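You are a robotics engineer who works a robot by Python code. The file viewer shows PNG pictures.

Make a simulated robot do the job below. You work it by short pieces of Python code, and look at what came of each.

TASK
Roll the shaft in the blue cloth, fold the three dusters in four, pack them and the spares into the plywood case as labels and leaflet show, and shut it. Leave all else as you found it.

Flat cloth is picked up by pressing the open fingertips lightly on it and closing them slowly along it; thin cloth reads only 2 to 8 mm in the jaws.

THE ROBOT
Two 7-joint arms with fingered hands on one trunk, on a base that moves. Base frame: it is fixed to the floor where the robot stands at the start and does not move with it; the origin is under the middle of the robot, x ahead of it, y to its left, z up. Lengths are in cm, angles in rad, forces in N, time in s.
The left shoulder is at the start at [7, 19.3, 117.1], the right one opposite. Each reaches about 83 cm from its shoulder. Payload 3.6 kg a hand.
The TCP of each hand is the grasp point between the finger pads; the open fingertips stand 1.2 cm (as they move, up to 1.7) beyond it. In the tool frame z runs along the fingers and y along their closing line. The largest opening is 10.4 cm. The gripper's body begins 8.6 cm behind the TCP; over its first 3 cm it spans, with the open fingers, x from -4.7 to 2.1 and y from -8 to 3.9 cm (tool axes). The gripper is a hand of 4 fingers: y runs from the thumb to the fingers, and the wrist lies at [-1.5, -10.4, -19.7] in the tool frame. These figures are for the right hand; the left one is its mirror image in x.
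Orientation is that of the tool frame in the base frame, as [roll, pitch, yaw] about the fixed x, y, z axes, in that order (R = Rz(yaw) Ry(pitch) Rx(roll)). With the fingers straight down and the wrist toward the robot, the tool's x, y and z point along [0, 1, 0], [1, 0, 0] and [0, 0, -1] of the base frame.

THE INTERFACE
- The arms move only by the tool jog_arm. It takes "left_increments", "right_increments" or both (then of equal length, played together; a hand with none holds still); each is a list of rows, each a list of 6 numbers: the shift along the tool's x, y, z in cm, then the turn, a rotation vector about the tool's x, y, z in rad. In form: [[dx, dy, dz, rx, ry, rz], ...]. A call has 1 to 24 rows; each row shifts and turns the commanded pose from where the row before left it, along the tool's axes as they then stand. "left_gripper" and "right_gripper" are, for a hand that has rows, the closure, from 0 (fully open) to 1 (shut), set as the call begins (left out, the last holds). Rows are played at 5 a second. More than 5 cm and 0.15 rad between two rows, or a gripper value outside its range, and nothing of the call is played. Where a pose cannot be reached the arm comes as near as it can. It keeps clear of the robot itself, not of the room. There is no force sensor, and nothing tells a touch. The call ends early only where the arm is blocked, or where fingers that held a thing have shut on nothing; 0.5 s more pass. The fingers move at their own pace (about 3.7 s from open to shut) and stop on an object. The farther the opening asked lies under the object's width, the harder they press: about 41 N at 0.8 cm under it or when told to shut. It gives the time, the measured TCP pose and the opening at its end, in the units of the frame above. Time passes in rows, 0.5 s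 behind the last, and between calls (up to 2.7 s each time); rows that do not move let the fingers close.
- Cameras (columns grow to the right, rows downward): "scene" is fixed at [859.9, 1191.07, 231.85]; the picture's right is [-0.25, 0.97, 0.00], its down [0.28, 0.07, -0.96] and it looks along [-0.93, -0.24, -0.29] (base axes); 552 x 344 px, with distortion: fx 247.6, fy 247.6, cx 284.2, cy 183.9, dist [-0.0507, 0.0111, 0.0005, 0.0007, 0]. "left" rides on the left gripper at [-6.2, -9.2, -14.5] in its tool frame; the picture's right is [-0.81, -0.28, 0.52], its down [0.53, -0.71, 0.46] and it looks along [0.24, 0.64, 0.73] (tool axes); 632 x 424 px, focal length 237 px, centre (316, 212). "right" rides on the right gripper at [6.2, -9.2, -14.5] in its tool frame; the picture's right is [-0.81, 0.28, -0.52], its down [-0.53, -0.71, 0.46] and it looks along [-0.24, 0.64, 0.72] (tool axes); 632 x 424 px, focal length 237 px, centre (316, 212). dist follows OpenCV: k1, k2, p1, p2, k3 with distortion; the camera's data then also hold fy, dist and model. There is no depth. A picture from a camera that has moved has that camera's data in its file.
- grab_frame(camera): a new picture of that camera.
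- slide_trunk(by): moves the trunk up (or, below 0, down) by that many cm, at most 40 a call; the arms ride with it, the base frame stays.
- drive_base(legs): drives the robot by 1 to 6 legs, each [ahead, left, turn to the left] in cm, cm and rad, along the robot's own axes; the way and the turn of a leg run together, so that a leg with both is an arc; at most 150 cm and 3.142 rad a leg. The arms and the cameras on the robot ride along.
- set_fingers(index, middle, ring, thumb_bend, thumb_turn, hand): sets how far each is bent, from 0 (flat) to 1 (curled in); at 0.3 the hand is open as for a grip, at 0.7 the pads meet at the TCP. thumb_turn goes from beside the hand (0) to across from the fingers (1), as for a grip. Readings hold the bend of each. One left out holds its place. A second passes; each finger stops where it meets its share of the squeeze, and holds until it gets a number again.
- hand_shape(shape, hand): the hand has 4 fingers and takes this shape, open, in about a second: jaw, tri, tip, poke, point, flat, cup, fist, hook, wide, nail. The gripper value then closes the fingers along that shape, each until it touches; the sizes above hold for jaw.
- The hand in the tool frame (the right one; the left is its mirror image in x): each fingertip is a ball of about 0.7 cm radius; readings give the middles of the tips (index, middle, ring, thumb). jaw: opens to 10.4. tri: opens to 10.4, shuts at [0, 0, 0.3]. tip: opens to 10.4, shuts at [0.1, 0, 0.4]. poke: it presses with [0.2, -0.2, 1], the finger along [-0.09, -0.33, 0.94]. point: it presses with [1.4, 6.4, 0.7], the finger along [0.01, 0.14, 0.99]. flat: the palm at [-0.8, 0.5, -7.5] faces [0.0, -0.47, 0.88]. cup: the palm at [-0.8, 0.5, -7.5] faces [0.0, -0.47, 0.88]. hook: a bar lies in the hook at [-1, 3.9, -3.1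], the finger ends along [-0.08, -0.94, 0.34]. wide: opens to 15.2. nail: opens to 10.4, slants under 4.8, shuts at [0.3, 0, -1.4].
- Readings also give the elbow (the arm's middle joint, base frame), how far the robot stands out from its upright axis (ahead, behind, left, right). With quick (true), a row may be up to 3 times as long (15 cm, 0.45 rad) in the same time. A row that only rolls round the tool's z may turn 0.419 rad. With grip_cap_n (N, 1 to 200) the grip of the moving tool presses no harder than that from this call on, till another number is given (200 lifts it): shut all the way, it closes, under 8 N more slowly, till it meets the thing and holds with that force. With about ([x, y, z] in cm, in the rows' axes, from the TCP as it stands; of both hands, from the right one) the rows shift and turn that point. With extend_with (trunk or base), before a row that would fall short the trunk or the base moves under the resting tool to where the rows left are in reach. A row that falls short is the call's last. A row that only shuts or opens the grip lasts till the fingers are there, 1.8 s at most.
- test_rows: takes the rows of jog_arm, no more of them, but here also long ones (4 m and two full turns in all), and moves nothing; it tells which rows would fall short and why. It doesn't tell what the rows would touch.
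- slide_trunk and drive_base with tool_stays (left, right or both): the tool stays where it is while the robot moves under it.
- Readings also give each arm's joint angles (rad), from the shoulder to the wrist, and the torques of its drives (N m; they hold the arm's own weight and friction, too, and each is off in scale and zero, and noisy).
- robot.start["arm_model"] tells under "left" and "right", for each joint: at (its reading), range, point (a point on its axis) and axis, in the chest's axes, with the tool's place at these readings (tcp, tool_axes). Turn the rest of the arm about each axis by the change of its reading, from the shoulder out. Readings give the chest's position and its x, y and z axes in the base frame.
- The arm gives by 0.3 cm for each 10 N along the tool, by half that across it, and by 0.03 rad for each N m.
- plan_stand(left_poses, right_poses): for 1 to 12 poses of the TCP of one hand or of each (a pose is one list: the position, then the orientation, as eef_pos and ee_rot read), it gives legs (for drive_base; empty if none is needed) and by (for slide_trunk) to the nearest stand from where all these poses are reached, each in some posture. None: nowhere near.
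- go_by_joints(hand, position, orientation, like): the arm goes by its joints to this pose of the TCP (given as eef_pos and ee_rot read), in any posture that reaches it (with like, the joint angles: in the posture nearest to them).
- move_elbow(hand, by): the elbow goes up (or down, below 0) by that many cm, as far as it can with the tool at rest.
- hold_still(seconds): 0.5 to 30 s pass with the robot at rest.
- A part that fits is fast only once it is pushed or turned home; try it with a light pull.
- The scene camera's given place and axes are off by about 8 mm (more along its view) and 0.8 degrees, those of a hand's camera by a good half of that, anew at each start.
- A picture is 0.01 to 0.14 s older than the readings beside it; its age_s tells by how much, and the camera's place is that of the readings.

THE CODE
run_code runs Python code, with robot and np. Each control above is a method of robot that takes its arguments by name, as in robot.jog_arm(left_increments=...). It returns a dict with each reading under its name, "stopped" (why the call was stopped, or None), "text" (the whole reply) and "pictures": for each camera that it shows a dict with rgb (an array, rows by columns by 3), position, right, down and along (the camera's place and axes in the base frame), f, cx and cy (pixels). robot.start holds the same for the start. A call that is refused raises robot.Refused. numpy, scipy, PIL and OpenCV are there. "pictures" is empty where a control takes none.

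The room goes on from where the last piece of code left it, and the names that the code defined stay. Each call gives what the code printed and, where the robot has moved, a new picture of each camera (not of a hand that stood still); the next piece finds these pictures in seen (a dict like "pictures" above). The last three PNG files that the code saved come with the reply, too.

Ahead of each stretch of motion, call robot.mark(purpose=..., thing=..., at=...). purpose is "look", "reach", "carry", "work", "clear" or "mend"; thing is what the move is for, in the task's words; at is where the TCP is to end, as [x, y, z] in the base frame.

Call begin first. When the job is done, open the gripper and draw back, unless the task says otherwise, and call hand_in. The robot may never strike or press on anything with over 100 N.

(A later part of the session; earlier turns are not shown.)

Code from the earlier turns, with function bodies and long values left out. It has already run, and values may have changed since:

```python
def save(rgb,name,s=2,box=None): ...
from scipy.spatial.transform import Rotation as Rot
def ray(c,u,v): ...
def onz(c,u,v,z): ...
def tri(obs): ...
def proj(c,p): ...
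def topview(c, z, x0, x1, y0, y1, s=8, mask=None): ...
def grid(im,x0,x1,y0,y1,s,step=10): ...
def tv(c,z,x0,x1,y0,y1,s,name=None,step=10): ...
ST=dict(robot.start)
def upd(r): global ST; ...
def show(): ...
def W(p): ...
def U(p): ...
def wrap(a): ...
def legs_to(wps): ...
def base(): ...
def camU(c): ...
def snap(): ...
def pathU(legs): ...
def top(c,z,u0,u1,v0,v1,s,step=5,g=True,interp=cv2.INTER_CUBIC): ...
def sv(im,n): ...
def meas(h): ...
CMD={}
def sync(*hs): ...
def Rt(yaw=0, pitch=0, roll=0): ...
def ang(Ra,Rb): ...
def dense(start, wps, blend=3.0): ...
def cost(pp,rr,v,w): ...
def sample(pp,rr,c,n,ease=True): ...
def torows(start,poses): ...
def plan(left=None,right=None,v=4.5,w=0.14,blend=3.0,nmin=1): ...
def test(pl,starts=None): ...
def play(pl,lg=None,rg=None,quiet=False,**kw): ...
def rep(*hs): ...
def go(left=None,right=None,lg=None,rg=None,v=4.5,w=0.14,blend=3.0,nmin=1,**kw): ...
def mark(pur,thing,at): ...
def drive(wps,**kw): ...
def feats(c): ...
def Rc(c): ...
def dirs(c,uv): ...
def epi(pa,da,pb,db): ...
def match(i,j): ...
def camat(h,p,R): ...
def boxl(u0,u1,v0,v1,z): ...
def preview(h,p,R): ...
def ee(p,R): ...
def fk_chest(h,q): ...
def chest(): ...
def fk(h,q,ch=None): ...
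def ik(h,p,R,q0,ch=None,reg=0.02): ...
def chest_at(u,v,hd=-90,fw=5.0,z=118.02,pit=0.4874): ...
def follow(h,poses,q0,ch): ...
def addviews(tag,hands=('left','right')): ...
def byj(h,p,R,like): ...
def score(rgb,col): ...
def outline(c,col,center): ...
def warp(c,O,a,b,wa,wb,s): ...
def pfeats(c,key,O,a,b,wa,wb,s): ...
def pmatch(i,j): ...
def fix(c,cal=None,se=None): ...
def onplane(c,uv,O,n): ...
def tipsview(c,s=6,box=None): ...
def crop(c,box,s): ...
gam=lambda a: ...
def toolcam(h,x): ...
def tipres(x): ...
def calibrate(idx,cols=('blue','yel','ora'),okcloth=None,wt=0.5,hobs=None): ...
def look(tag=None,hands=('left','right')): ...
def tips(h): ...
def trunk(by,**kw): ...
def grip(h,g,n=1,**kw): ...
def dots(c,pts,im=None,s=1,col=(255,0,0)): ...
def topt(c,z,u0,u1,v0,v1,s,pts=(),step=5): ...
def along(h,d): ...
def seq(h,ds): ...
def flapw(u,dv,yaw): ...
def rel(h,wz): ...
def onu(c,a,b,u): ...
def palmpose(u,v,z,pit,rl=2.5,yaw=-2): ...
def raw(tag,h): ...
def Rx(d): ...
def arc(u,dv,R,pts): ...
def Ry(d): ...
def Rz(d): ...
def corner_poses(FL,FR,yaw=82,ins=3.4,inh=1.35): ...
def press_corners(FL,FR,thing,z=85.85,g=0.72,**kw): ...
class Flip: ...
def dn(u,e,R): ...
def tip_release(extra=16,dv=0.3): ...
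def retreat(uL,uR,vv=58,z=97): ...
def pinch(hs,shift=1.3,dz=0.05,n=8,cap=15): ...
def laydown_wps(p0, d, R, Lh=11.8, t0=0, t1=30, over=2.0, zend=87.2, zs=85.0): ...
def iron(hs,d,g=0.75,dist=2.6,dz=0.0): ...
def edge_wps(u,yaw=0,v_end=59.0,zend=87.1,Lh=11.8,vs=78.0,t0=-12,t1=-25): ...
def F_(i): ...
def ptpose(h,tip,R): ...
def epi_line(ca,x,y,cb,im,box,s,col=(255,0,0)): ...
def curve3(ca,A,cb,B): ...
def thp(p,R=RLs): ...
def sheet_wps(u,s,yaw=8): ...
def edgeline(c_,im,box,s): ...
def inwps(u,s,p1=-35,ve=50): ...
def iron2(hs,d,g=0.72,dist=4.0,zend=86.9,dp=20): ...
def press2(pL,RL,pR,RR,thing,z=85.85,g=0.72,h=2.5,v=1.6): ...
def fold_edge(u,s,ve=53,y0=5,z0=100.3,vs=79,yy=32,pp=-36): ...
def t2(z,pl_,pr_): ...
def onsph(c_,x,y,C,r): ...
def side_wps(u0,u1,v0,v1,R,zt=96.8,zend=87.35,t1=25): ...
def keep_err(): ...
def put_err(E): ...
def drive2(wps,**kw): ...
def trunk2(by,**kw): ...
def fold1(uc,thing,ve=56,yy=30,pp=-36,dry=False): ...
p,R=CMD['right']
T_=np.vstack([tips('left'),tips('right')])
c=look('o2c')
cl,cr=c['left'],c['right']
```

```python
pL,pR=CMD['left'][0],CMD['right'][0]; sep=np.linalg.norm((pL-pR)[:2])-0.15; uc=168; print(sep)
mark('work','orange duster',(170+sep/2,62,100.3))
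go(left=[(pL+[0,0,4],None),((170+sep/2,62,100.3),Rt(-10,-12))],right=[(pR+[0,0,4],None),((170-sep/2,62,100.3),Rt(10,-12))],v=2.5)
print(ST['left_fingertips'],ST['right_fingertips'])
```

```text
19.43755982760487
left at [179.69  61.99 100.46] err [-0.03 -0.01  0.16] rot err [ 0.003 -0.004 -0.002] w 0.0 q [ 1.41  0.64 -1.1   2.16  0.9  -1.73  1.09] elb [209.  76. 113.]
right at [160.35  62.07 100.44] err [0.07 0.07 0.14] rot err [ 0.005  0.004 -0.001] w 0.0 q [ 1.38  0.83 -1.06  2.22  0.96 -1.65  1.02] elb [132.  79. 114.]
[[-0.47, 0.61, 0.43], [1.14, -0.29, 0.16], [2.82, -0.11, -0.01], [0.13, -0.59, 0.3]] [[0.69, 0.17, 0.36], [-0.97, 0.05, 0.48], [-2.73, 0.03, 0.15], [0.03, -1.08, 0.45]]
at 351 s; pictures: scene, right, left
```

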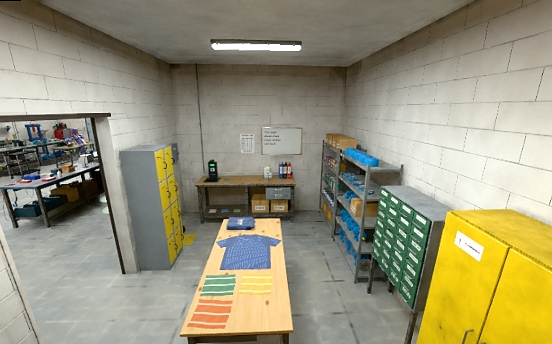

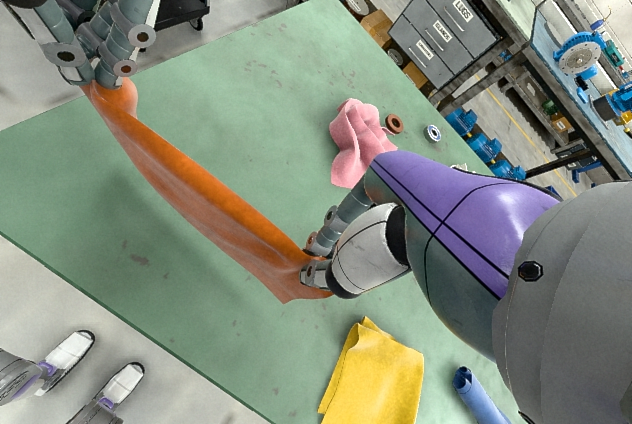

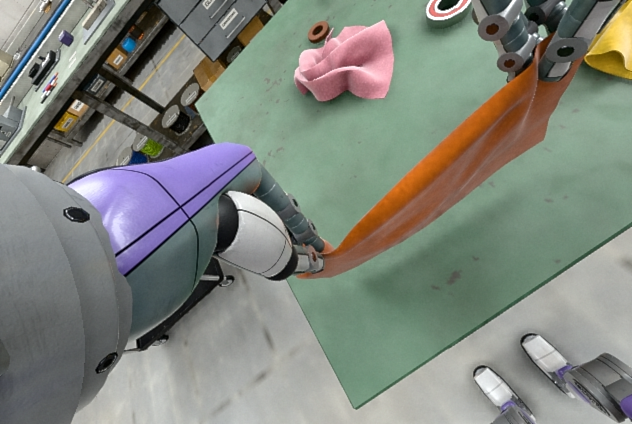

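```python
wl,wr=fold_edge(uc+sep/2,1,ve=56,yy=30),fold_edge(uc-sep/2,-1,ve=56,yy=30)
pl=plan(left=wl,right=wr,v=2.6,blend=2.5); t=test(pl); print(t[:100])
if t.startswith('every'):
    mark('work','orange duster',wl[-1][0]); play(pl); print(ST['left_fingertips'],ST['right_fingertips'])
    c=look('o3')
    sv(np.hstack([top(c['left'],85.2,150,190,40,76,17),top(c['right'],85.2,150,190,40,76,17)]),'c.png')
```

```text
every row is in reach
left fingertips at the last pose, as now bent (base frame): [[149.4, 110.4, 86
left at [177.69  55.94  87.23] err [-0.03 -0.06  0.13] rot err [ 0.002 -0.002 -0.004] w 0.0 q [ 1.48  0.43 -1.42  1.48  1.05 -1.41  0.96] elb [202.  73. 113.]
right at [158.33  56.07  87.24] err [0.05 0.07 0.14] rot err [0.007 0.004 0.   ] w 0.0 q [ 1.33  0.64 -1.2   1.58  1.   -1.46  0.77] elb [137.  77. 111.]
[[-0.47, 0.61, 0.43], [1.14, -0.29, 0.16], [2.82, -0.11, -0.01], [0.13, -0.59, 0.3]] [[0.69, 0.17, 0.36], [-0.97, 0.05, 0.48], [-2.73, 0.03, 0.15], [-0.01, -1.03, 0.39]]
at 357 s; pictures: scene, right, left, c.png
```

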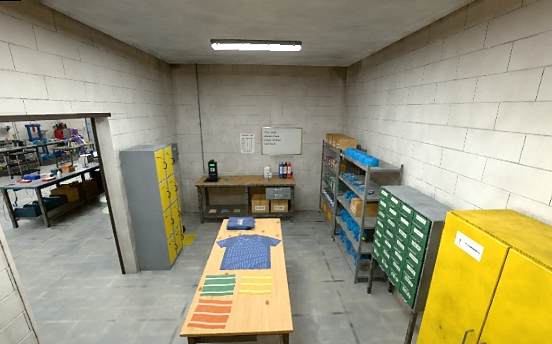

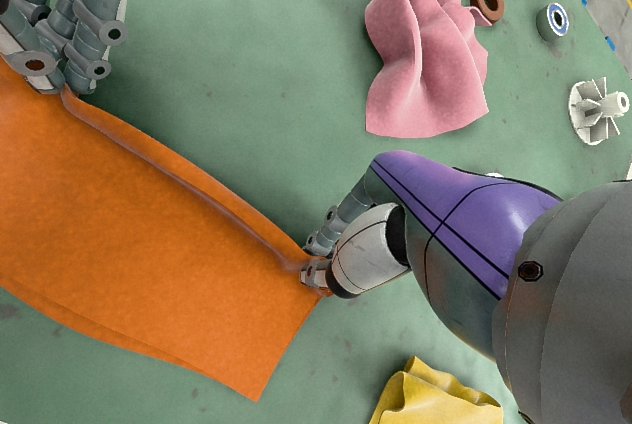

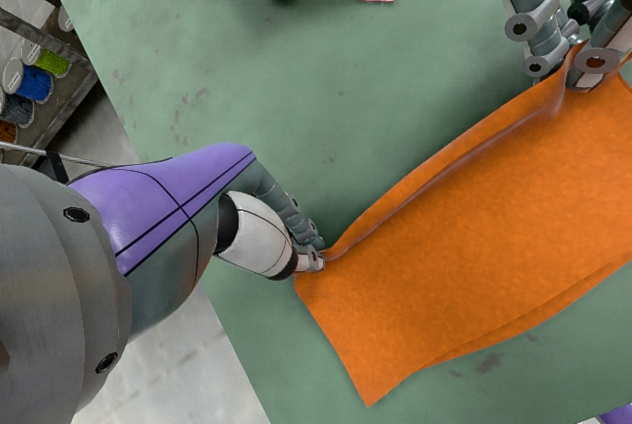

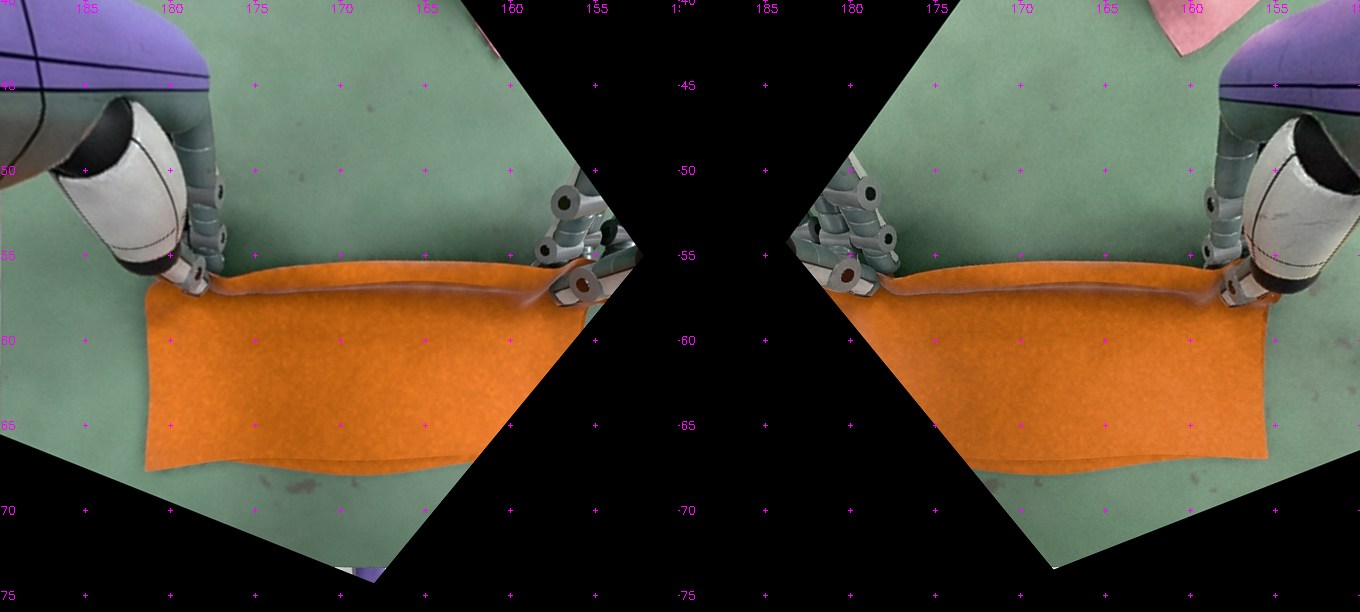

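```python
mark('clear','orange duster',(177.7,52.5,87))
if iron2(['left','right'],(0,-1),g=0.67,dist=3.5,zend=86.9,dp=10) is not None:
    mark('reach','orange duster',(177,57,95))
    pl=plan(left=[(CMD['left'][0]+[0,-0.5,4],None),((177.5,57,95.5),Rt(-72,0))],right=[(CMD['right'][0]+[0,-0.5,4],None),((159.5,63,95.5),Rt(72,0))],v=3.5)
    t=test(pl); print(t[:100])
    if t.startswith('every'):
        play(pl); c=look('o4')
        sv(np.hstack([top(c['left'],85.3,150,188,48,75,18),top(c['right'],85.3,150,188,48,75,18)]),'c.png')
```

```text
every row is in reach
left fingertips at the last pose, as now bent (base frame): [[146.9, 110.7, 95
left at [177.42  56.94  95.62] err [-0.08 -0.06  0.12] rot err [ 0.002 -0.001 -0.005] w 3.36 q [ 1.52  0.73 -1.35  1.78  1.46 -0.96 -0.31] elb [211.  76. 116.]
right at [159.61  63.08  95.62] err [0.11 0.08 0.12] rot err [-0.001  0.004 -0.003] w 3.42 q [ 1.27  1.05 -1.12  2.05  1.47 -1.   -0.38] elb [128.  84. 115.]
at 362 s; pictures: scene, right, left, c.png
```

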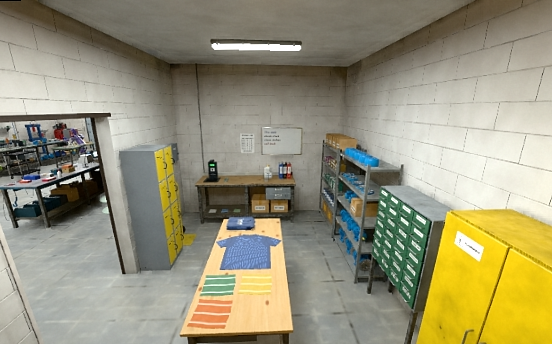

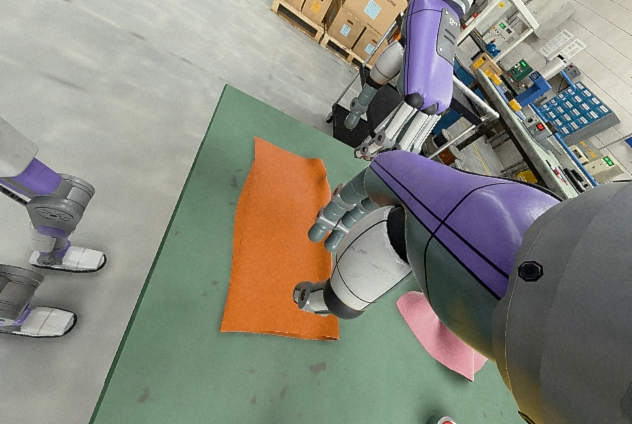

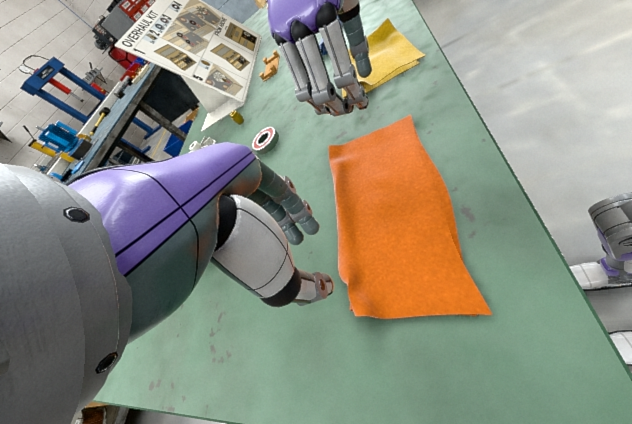

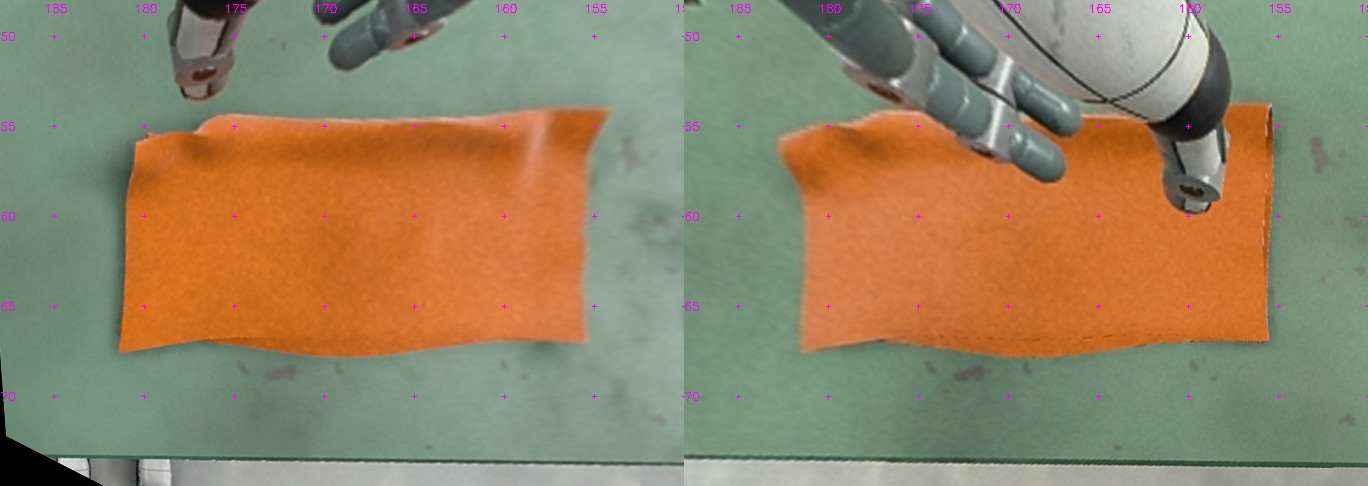

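```python
def press_face(pL,pR,thing,z=85.88,g=0.67,a=0,pit=2):
    RLf,RRf=Rt(-90+a,pit),Rt(90+a,pit)
    mark('reach',thing,(*pL,z))
    pl=plan(left=[((pL[0]+4.3,pL[1]-0.3,z+6.6),Rt(-85+a,0)),((*pL,z+3.4),RLf),((*pL,z),RLf)],right=[((pR[0]-5,pR[1]+0.2,z+6.6),Rt(85+a,0)),((*pR,z+3.4),RRf),((*pR,z),RRf)],v=1.9,blend=1.5); t=test(pl)
    if not t.startswith('every'): print(t); return False
    play(pl,lg=g,rg=g); print(np.vstack([tips('left'),tips('right')]).round(2).tolist()); return True
if press_face((168.3,56.8),(168.35,65.0),'orange duster',a=-1):
    mark('work','orange duster',(168.3,56.8,86))
    pinch(['left','right'],shift=0,dz=0.03,n=8)
    c=look('o5'); cl,cr=c['left'],c['right']
    sv(np.hstack([crop(cr,(250,210,430,360),4),crop(cl,(270,170,450,320),4)]),'a.png')
```

```text
left at [168.22  56.82  86.32] err [-0.08  0.02  0.44] rot err [-0.005 -0.009  0.001] w 3.4 q [ 1.4   0.38 -1.4   1.37  1.58 -0.92 -0.8 ] elb [201.  73. 111.]
right at [168.43  65.04  86.34] err [0.08 0.04 0.46] rot err [-0.002  0.008 -0.005] w 3.48 q [ 1.18  0.76 -1.26  1.85  1.4  -0.94 -0.65] elb [134.  81. 109.]
[[165.75, 57.46, 86.0], [165.82, 55.69, 86.04], [165.71, 54.04, 86.43], [170.74, 56.69, 86.03], [170.82, 65.56, 85.95], [170.77, 63.88, 86.0], [170.71, 62.35, 86.37], [165.88, 65.1, 86.0]]
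left at [168.12  56.88  86.3 ] err [-0.18  0.08  0.45] rot err [ 0.004 -0.001 -0.   ] w 0.0 q [ 1.4   0.38 -1.4   1.37  1.59 -0.93 -0.81] elb [201.  73. 110.]
right at [168.48  64.93  86.29] err [ 0.13 -0.07  0.44] rot err [ 0.     0.003 -0.005] w 0.0 q [ 1.18  0.76 -1.25  1.85  1.41 -0.94 -0.66] elb [134.  81. 109.]
left [[-0.29, 0.05, 0.31], [0.99, -0.01, 0.29], [2.75, -0.15, 0.02], [0.1, -1.32, 0.28]]
right [[0.8, 0.06, 0.27], [-1.05, 0.09, 0.27], [-2.73, -0.03, -0.02], [0.01, -0.98, 0.17]]
at 368 s; pictures: scene, right, left, a.png
```

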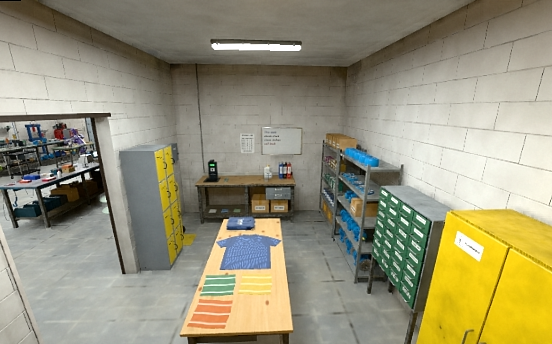

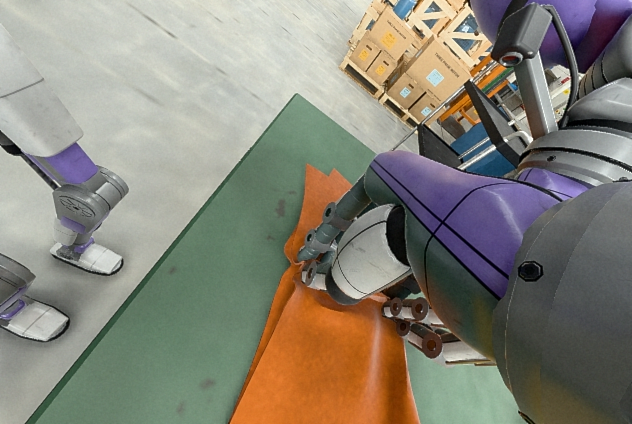

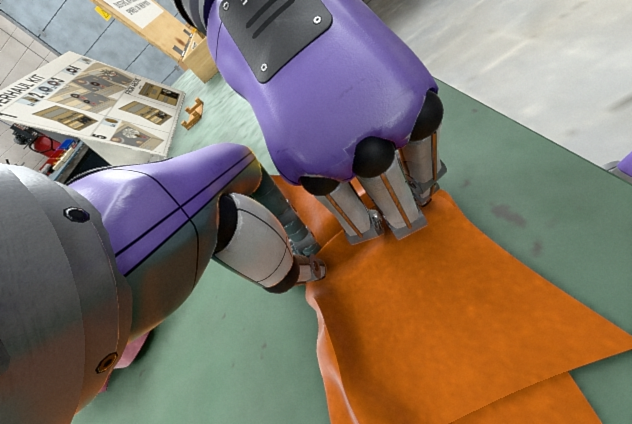

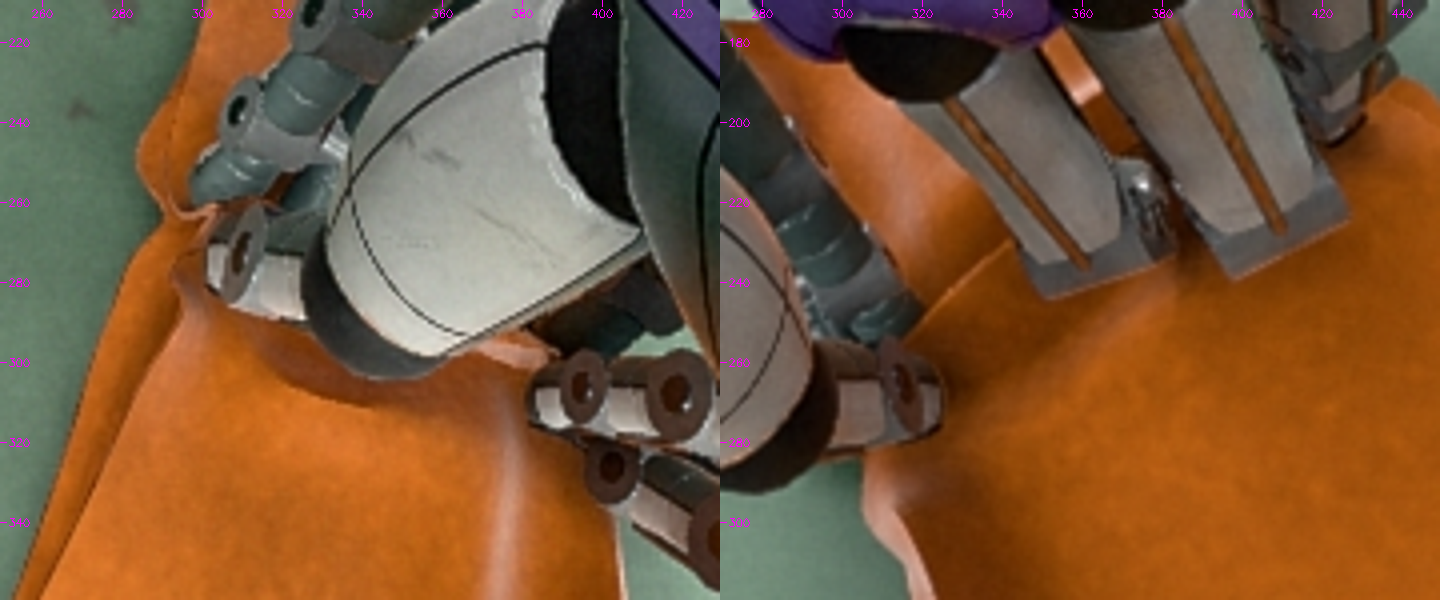

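```python
T_=np.vstack([tips('left'),tips('right')])
sv(np.hstack([topt(cl,85.2,150,188,48,75,18,T_),topt(cr,85.2,150,188,48,75,18,T_)]),'c.png')
sv(crop(cr,(255,220,345,310),11),'a.png')
```

```text
at 368 s; pictures: c.png, a.png
```

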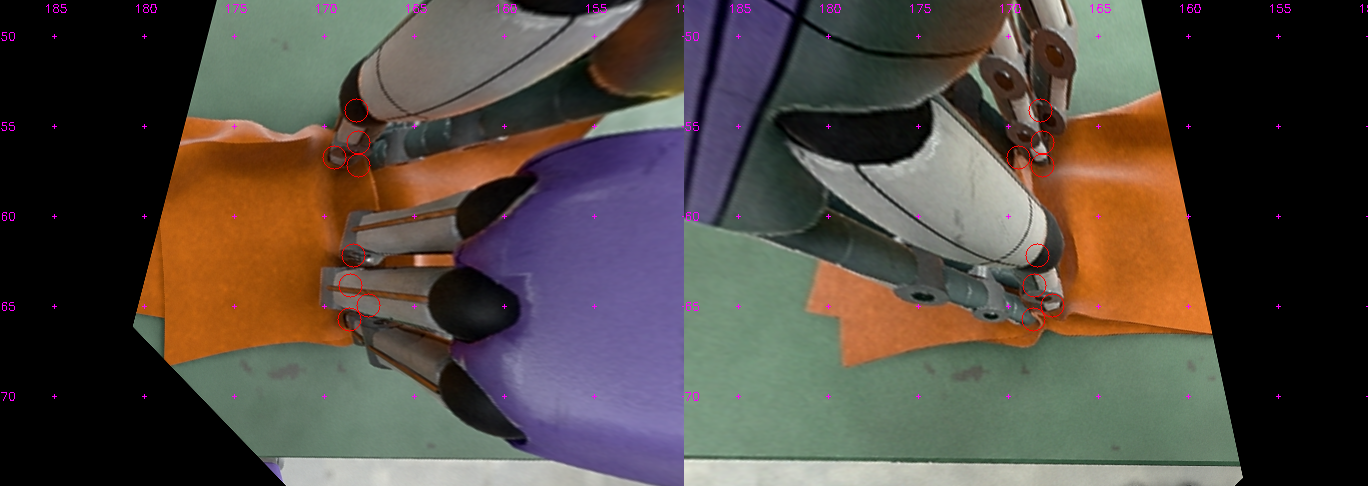

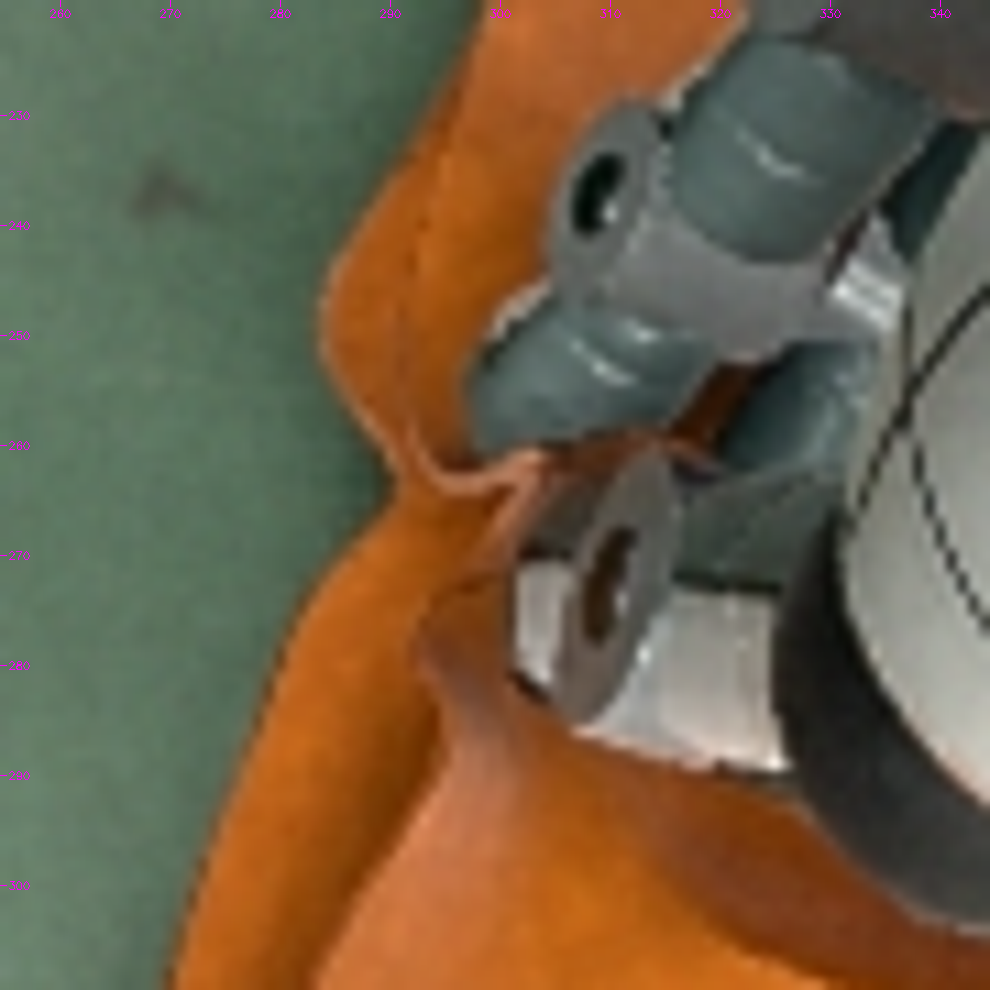

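```python
mark('mend','orange duster',CMD['left'][0])
play({h:[CMD[h]]*7 for h in ('left','right')},lg=0.64,rg=0.64)
c=look('o6'); cl,cr=c['left'],c['right']; T_=np.vstack([tips('left'),tips('right')]); print(T_.round(2).tolist())
sv(np.hstack([topt(cl,85.2,150,188,48,75,18,T_),topt(cr,85.2,150,188,48,75,18,T_)]),'c.png')
```

```text
left at [168.18  56.8   86.17] err [-0.11 -0.    0.32] rot err [ 0.004  0.002 -0.   ] w 2.62 q [ 1.4   0.38 -1.4   1.36  1.59 -0.92 -0.82] elb [201.  73. 110.]
right at [168.51  65.02  86.24] err [0.16 0.02 0.39] rot err [ 0.002  0.001 -0.005] w 2.5 q [ 1.18  0.76 -1.25  1.85  1.41 -0.93 -0.66] elb [134.  81. 109.]
[[165.99, 57.3, 85.91], [165.96, 55.75, 85.97], [166.28, 54.04, 86.24], [169.38, 56.91, 86.15], [170.72, 65.55, 85.87], [170.23, 63.9, 86.01], [170.14, 62.14, 86.27], [167.42, 65.19, 86.1]]
at 371 s; pictures: scene, right, left, c.png
```

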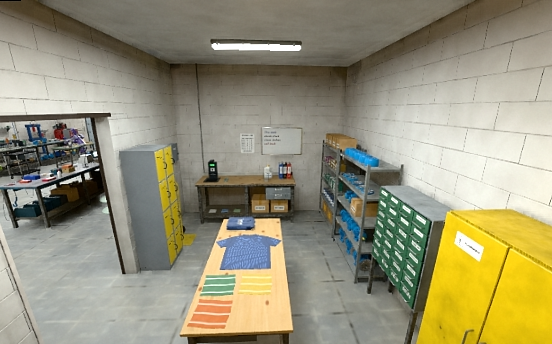

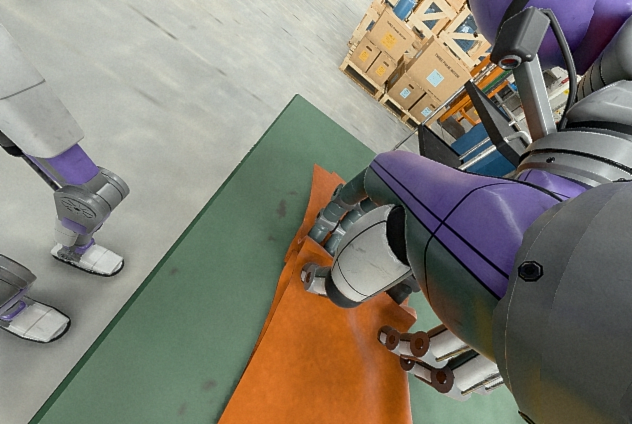

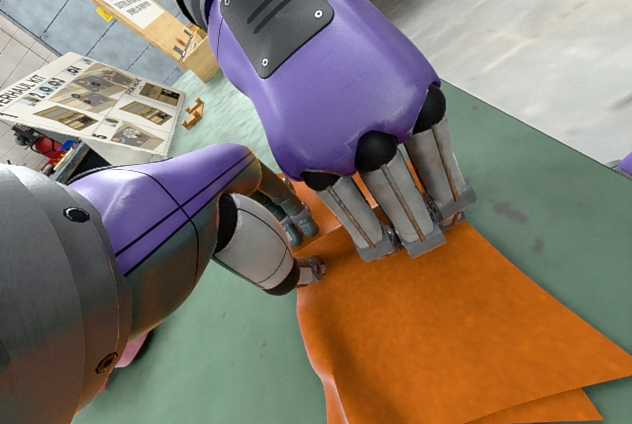

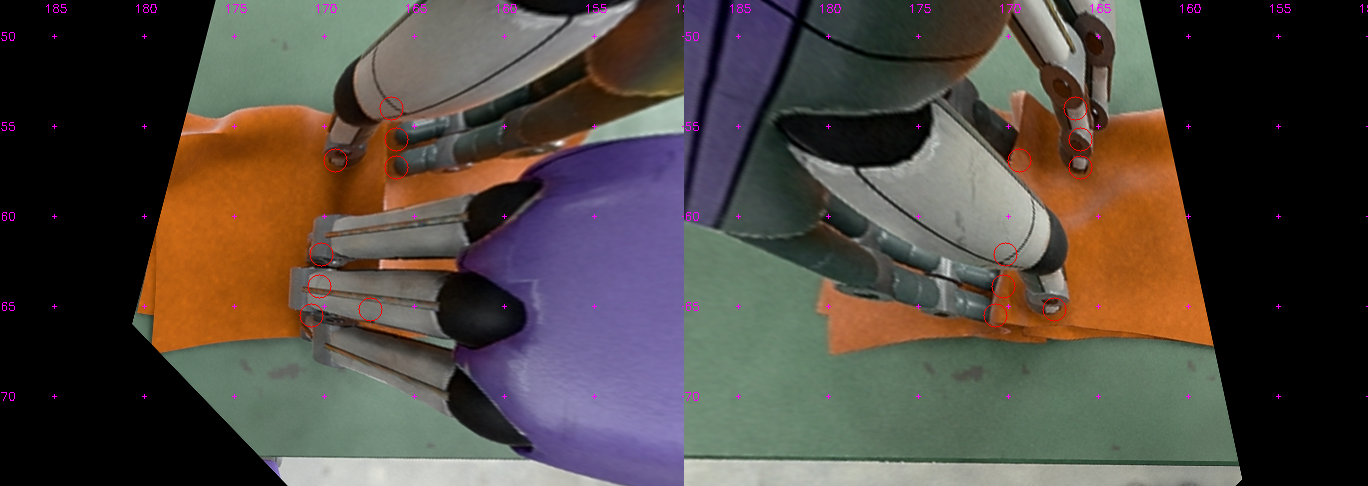

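```python
pL,pR=CMD['left'][0],CMD['right'][0]
mark('mend','orange duster',(174,55.5,93))
go(left=[(pL+[0,0,3.5],None),((174,55.0,92.5),Rt(-80,0))],right=[(pR+[0,0,3.5],None),((162.5,63.5,92.5),Rt(78,0))],v=2.5,blend=1.5)
c=look('o7'); cl,cr=c['left'],c['right']
sv(np.hstack([top(cl,85.2,150,188,48,75,18),top(cr,85.2,150,188,48,75,18)]),'c.png')
```

```text
left at [173.92  54.96  92.63] err [-0.08 -0.04  0.13] rot err [-0.002 -0.006 -0.001] w 3.64 q [ 1.51  0.57 -1.38  1.57  1.54 -0.96 -0.54] elb [206.  74. 114.]
right at [162.57  63.6   92.63] err [0.07 0.1  0.13] rot err [ 0.005  0.003 -0.007] w 3.64 q [ 1.24  0.95 -1.15  2.    1.43 -1.   -0.45] elb [130.  83. 113.]
at 373 s; pictures: scene, right, left, c.png
```

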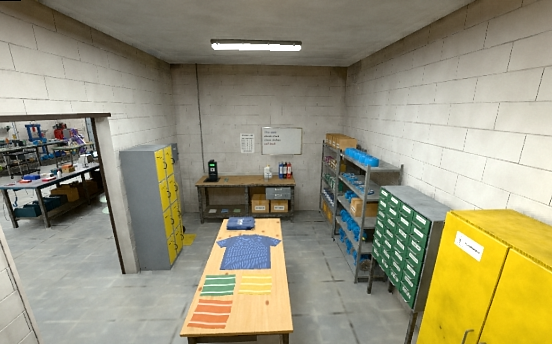

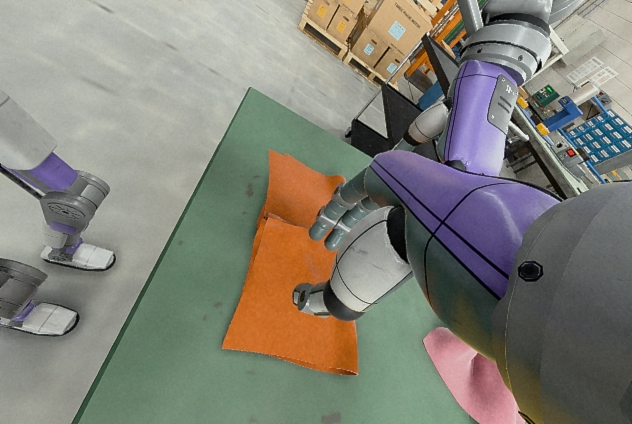

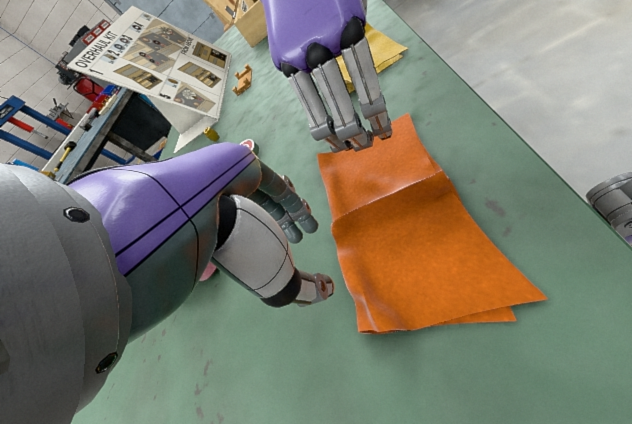

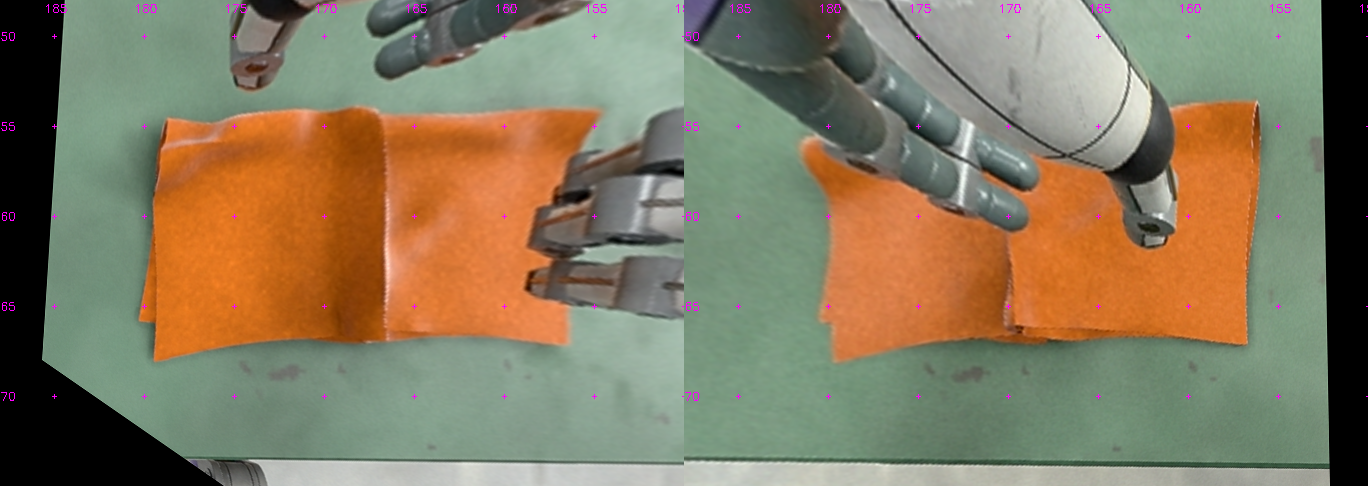

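```python
sv(np.hstack([crop(cr,(240,190,320,260),8),crop(cl,(400,145,480,215),8)]),'a.png')
print(t2(85.2,(166.6,66.9),(170.0,66.2)),t2(85.2,(166.6,62),(169.9,61.5)))
```

```text
(array([168.35,  66.62,  87.61]), [0.17, 0.17]) (array([168.34,  62.31,  87.52]), [0.23, 0.23])
at 373 s; pictures: a.png
```

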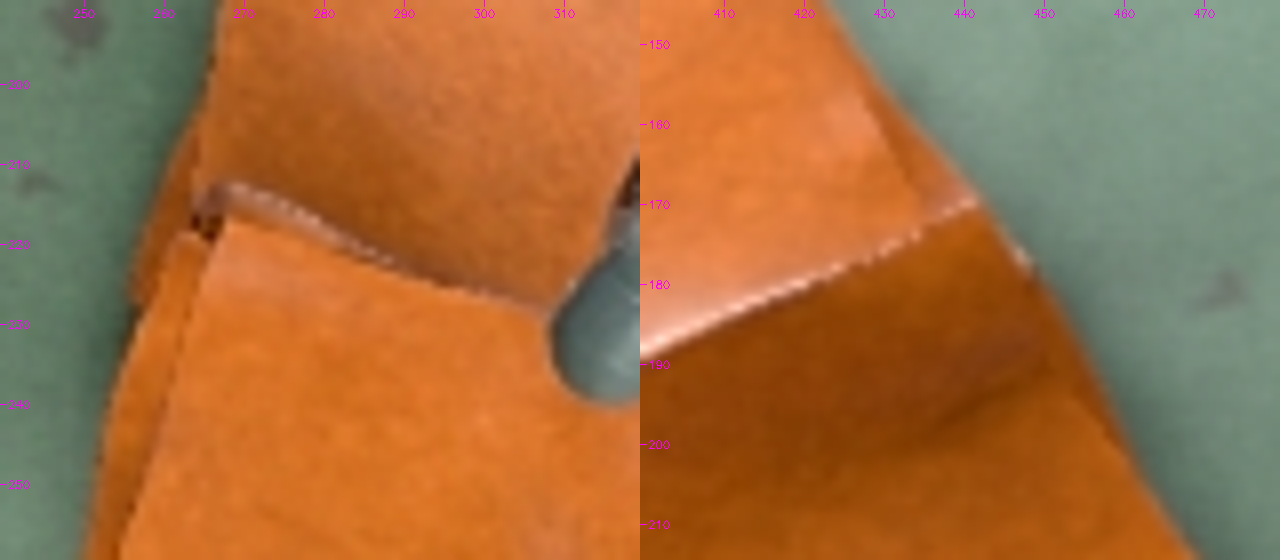

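```python
pL,pR,z=(168.1,56.6),(168.25,64.8),85.85
RLf,RRf=Rt(-91,0.5),Rt(89,0.5)
mark('mend','orange duster',(*pL,z))
pl=plan(left=[((pL[0]+0.5,pL[1]-0.3,z+4.5),RLf),((*pL,z+3),RLf),((*pL,z),RLf)],right=[((pR[0]-0.5,pR[1]+0.2,z+4.5),RRf),((*pR,z+3),RRf),((*pR,z),RRf)],v=1.7,blend=1.5); t=test(pl); print(t[:40])
if t.startswith('every'):
    play(pl); print(np.vstack([tips('left'),tips('right')]).round(2).tolist())
    mark('work','orange duster',(167,58,99))
    pinch(['left','right'],shift=0,dz=0.05,n=8)
    pL,pR=CMD['left'][0],CMD['right'][0]; sep=np.linalg.norm((pL-pR)[:2])
    go(left=[(pL+[0,0,5],None)],right=[(pR+[0,0,5],None)],v=2)
    c=look('o8'); cl,cr=c['left'],c['right']
    sv(np.hstack([crop(cr,(220,190,430,380),3.4),crop(cl,(270,170,560,400),2.8)[:646]][:1]),'a.png')
```

```text
every row is in reach
left fingertips at
left at [167.96  56.62  86.29] err [-0.14  0.02  0.44] rot err [0.    0.002 0.002] w 3.69 q [ 1.42  0.37 -1.42  1.35  1.58 -0.93 -0.79] elb [201.  73. 111.]
right at [168.37  64.81  86.32] err [0.12 0.01 0.47] rot err [ 0.002  0.003 -0.01 ] w 3.74 q [ 1.19  0.75 -1.26  1.85  1.39 -0.96 -0.63] elb [134.  80. 109.]
[[165.43, 57.33, 85.98], [165.33, 55.62, 85.89], [165.33, 53.79, 86.42], [170.61, 56.5, 85.94], [170.9, 65.39, 85.93], [170.89, 63.56, 85.91], [170.91, 61.94, 86.32], [165.62, 64.91, 85.97]]
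left at [167.96  56.57  86.33] err [-0.14 -0.03  0.53] rot err [-0.002  0.004  0.002] w 0.0 q [ 1.42  0.37 -1.42  1.36  1.58 -0.93 -0.79] elb [201.  73. 111.]
right at [168.43  64.71  86.41] err [ 0.18 -0.09  0.61] rot err [-0.002  0.003 -0.011] w 0.0 q [ 1.2   0.75 -1.26  1.85  1.39 -0.96 -0.63] elb [134.  80. 109.]
left [[-0.68, 0.33, 0.4], [1.03, 0.25, 0.44], [2.72, -0.03, -0.03], [0.01, -1.13, 0.33]]
right [[0.85, 0.45, 0.52], [-1.2, 0.24, 0.42], [-2.73, 0.01, 0.12], [-0.04, -1.33, 0.35]]
left at [168.06  56.57  90.94] err [-0.04 -0.03  0.14] rot err [ 0.002 -0.     0.002] w 0.0 q [ 1.48  0.4  -1.38  1.45  1.58 -1.   -0.7 ] elb [202.  72. 113.]
right at [168.33  64.8   90.89] err [ 0.08 -0.    0.09] rot err [ 0.004  0.007 -0.009] w 0.0 q [ 1.26  0.77 -1.22  1.94  1.42 -1.04 -0.55] elb [134.  80. 111.]
at 380 s; pictures: scene, right, left, a.png
```

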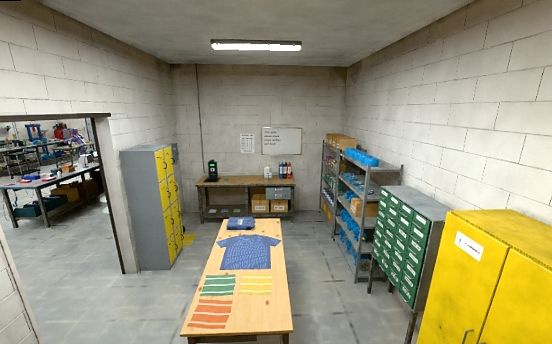

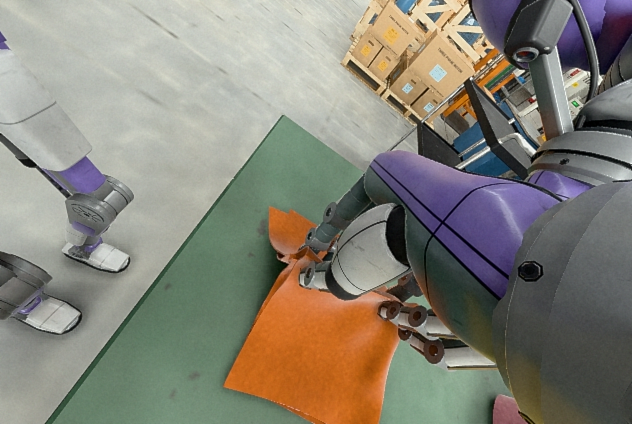

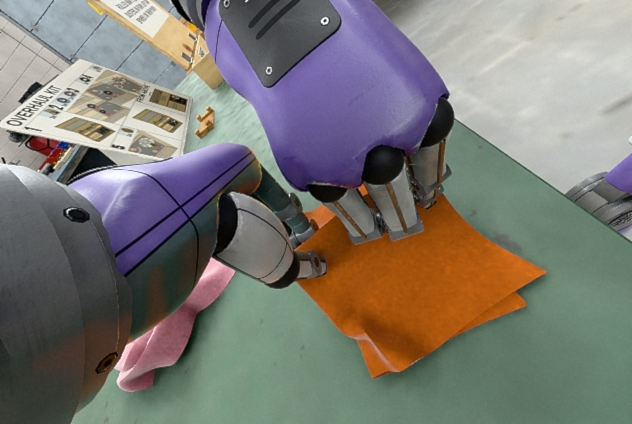

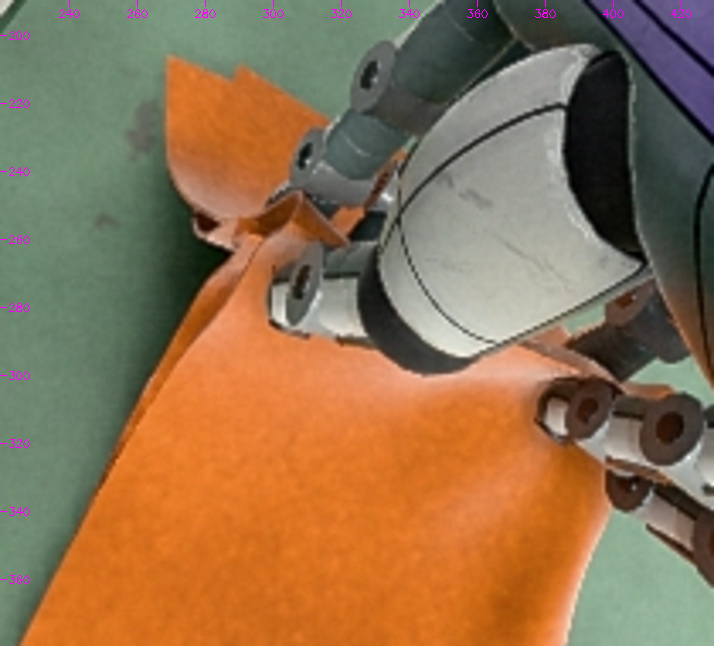

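```python
def side_wps(u0,u1,v0,v1,R,zt=96.8,zend=87.35,t1=25,run=(4,9)):
    s=np.sign(u1-u0); T=lambda t:Rot.from_rotvec(np.array([0,s,0])*np.radians(t)).as_matrix()@R
    f=lambda u:v0+(v1-v0)*min(1,abs(u-u0)/5)
    us=[u0+s*run[0],u0+s*run[1],u1-s*2.5,u1]
    return [((u_,f(u_),z_),T(t_)) for u_,z_,t_ in zip(us,[zt+0.2,zt-1.8,zend+0.9,zend],[t1*.7,t1,t1,t1])]
u0=165.5
wl=[((u0,57,97.5),Rt(-90,0))]+side_wps(u0,184.5,57,58,Rt(-90,0),zt=95.4,t1=28); wr=[((u0,57+sep,97.5),Rt(90,0))]+side_wps(u0,184.5,57+sep,58+sep,Rt(90,0),zt=95.4,t1=28)
pl=plan(left=wl,right=wr,v=2.4,blend=1.5); t=test(pl); print(len(pl['left']),t[:200])
if t.startswith('every'):
    mark('work','orange duster',wl[-1][0]); play(pl)
    c=look('o9'); cl,cr=c['left'],c['right']
    sv(np.hstack([top(cl,85.3,165,195,50,76,22),top(cr,85.3,165,195,50,76,22)]),'c.png')
```

```text
14 every row is in reach
left fingertips at the last pose, as now bent (base frame): [[154.8, 115.3, 87.3], [155.4, 113.8, 87.3], [156.5, 112.2, 87.5], [156.2, 115.2, 86.8]]
right fingertips at the last 
left at [184.41  57.97  87.54] err [-0.09 -0.03  0.19] rot err [ 0.005 -0.002 -0.003] w 0.0 q [ 1.05  0.76 -0.97  1.32  2.2  -1.11 -1.59] elb [212.  83. 108.]
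right at [184.58  66.17  87.36] err [ 0.08 -0.03  0.01] rot err [ 0.006  0.011 -0.008] w 0.0 q [ 1.46 -0.01 -1.51  1.42  1.13 -1.42 -0.14] elb [157.  71. 111.]
at 383 s; pictures: scene, right, left, c.png
```

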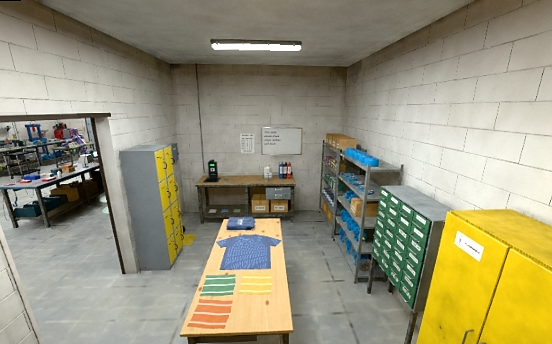

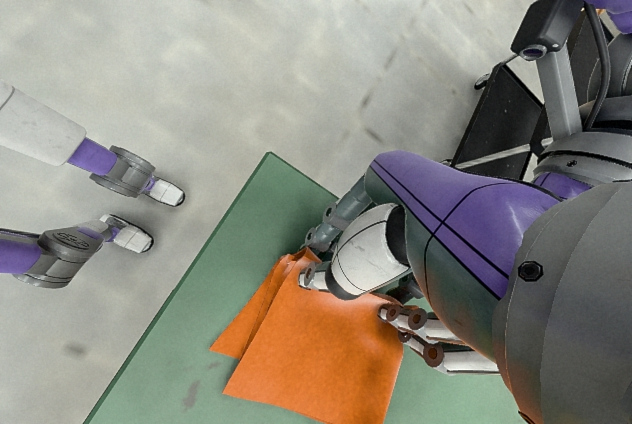

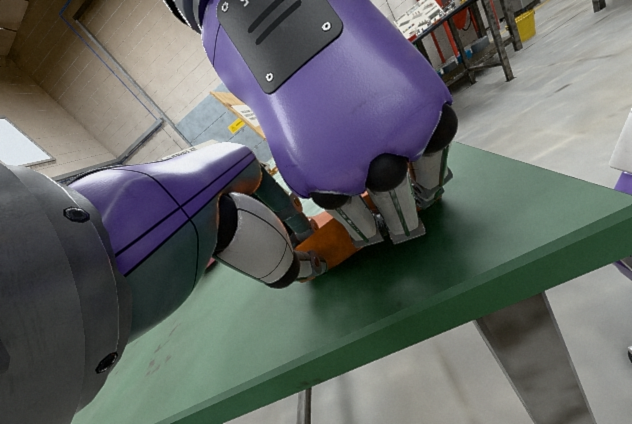

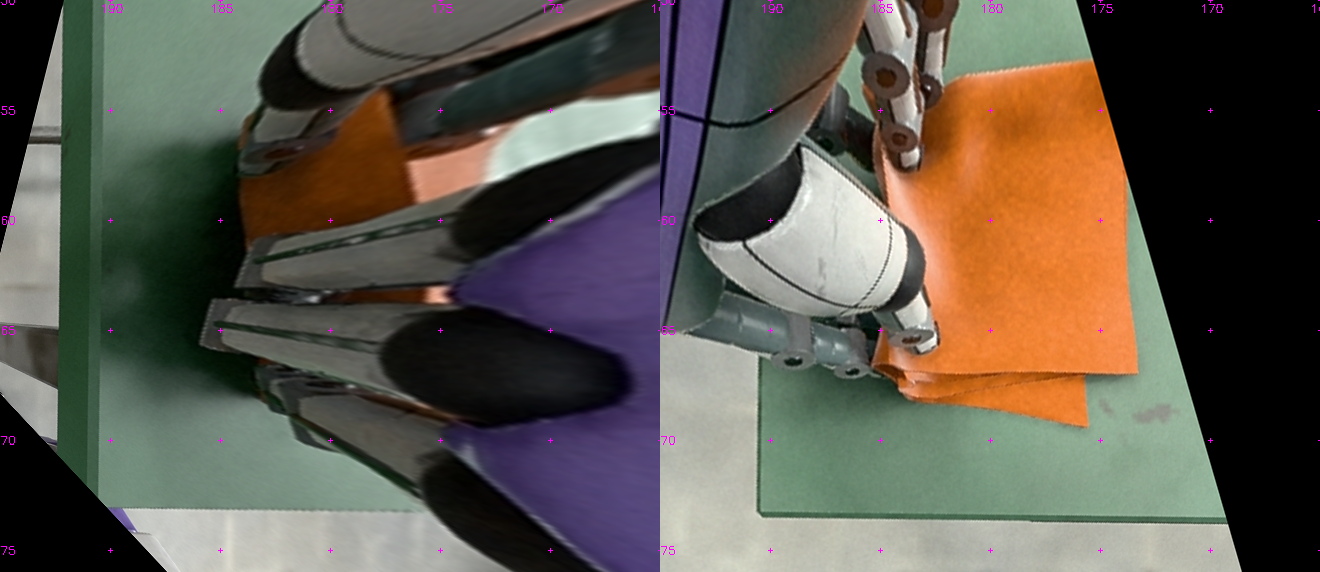

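```python
mark('clear','orange duster',(188,58,88))
if iron2(['left','right'],(1,0),g=0.72,dist=3.8,zend=87.6,dp=12) is not None:
    pL,pR=CMD['left'][0],CMD['right'][0]
    mark('reach','pink duster',(184,55,98))
    pl=plan(left=[(pL+[0.6,-0.3,4.5],None),((189,56,97),Rt(-70,10)),((186,54,98),Rt(-45,0))],right=[(pR+[0.3,0.3,4.5],None),((178,66,97),Rt(75,-8)),((166,60,98),Rt(50,0))],v=3.5); t=test(pl); print(t[:200])
    if t.startswith('every'):
        play(pl); c=look('o10'); cl,cr=c['left'],c['right']
        sv(np.hstack([top(cl,85.3,165,195,48,76,22),top(cr,85.3,165,195,48,76,22)]),'c.png')
```

```text
every row is in reach
left fingertips at the last pose, as now bent (base frame): [[156.7, 109.8, 97.8], [158.3, 109.1, 97.8], [159.7, 108.4, 98.2], [159.2, 113.6, 97.9]]
right fingertips at the last 
left at [185.97  53.95  98.18] err [-0.03 -0.05  0.18] rot err [ 0.004 -0.001 -0.   ] w 2.98 q [ 1.47  0.92 -1.21  1.88  1.23 -1.01  0.14] elb [215.  80. 117.]
right at [166.12  59.99  98.11] err [ 0.12 -0.01  0.11] rot err [ 0.001  0.004 -0.005] w 2.98 q [ 1.33  0.83 -1.11  2.11  1.04 -1.15  0.32] elb [132.  79. 113.]
at 388 s; pictures: scene, right, left, c.png
```

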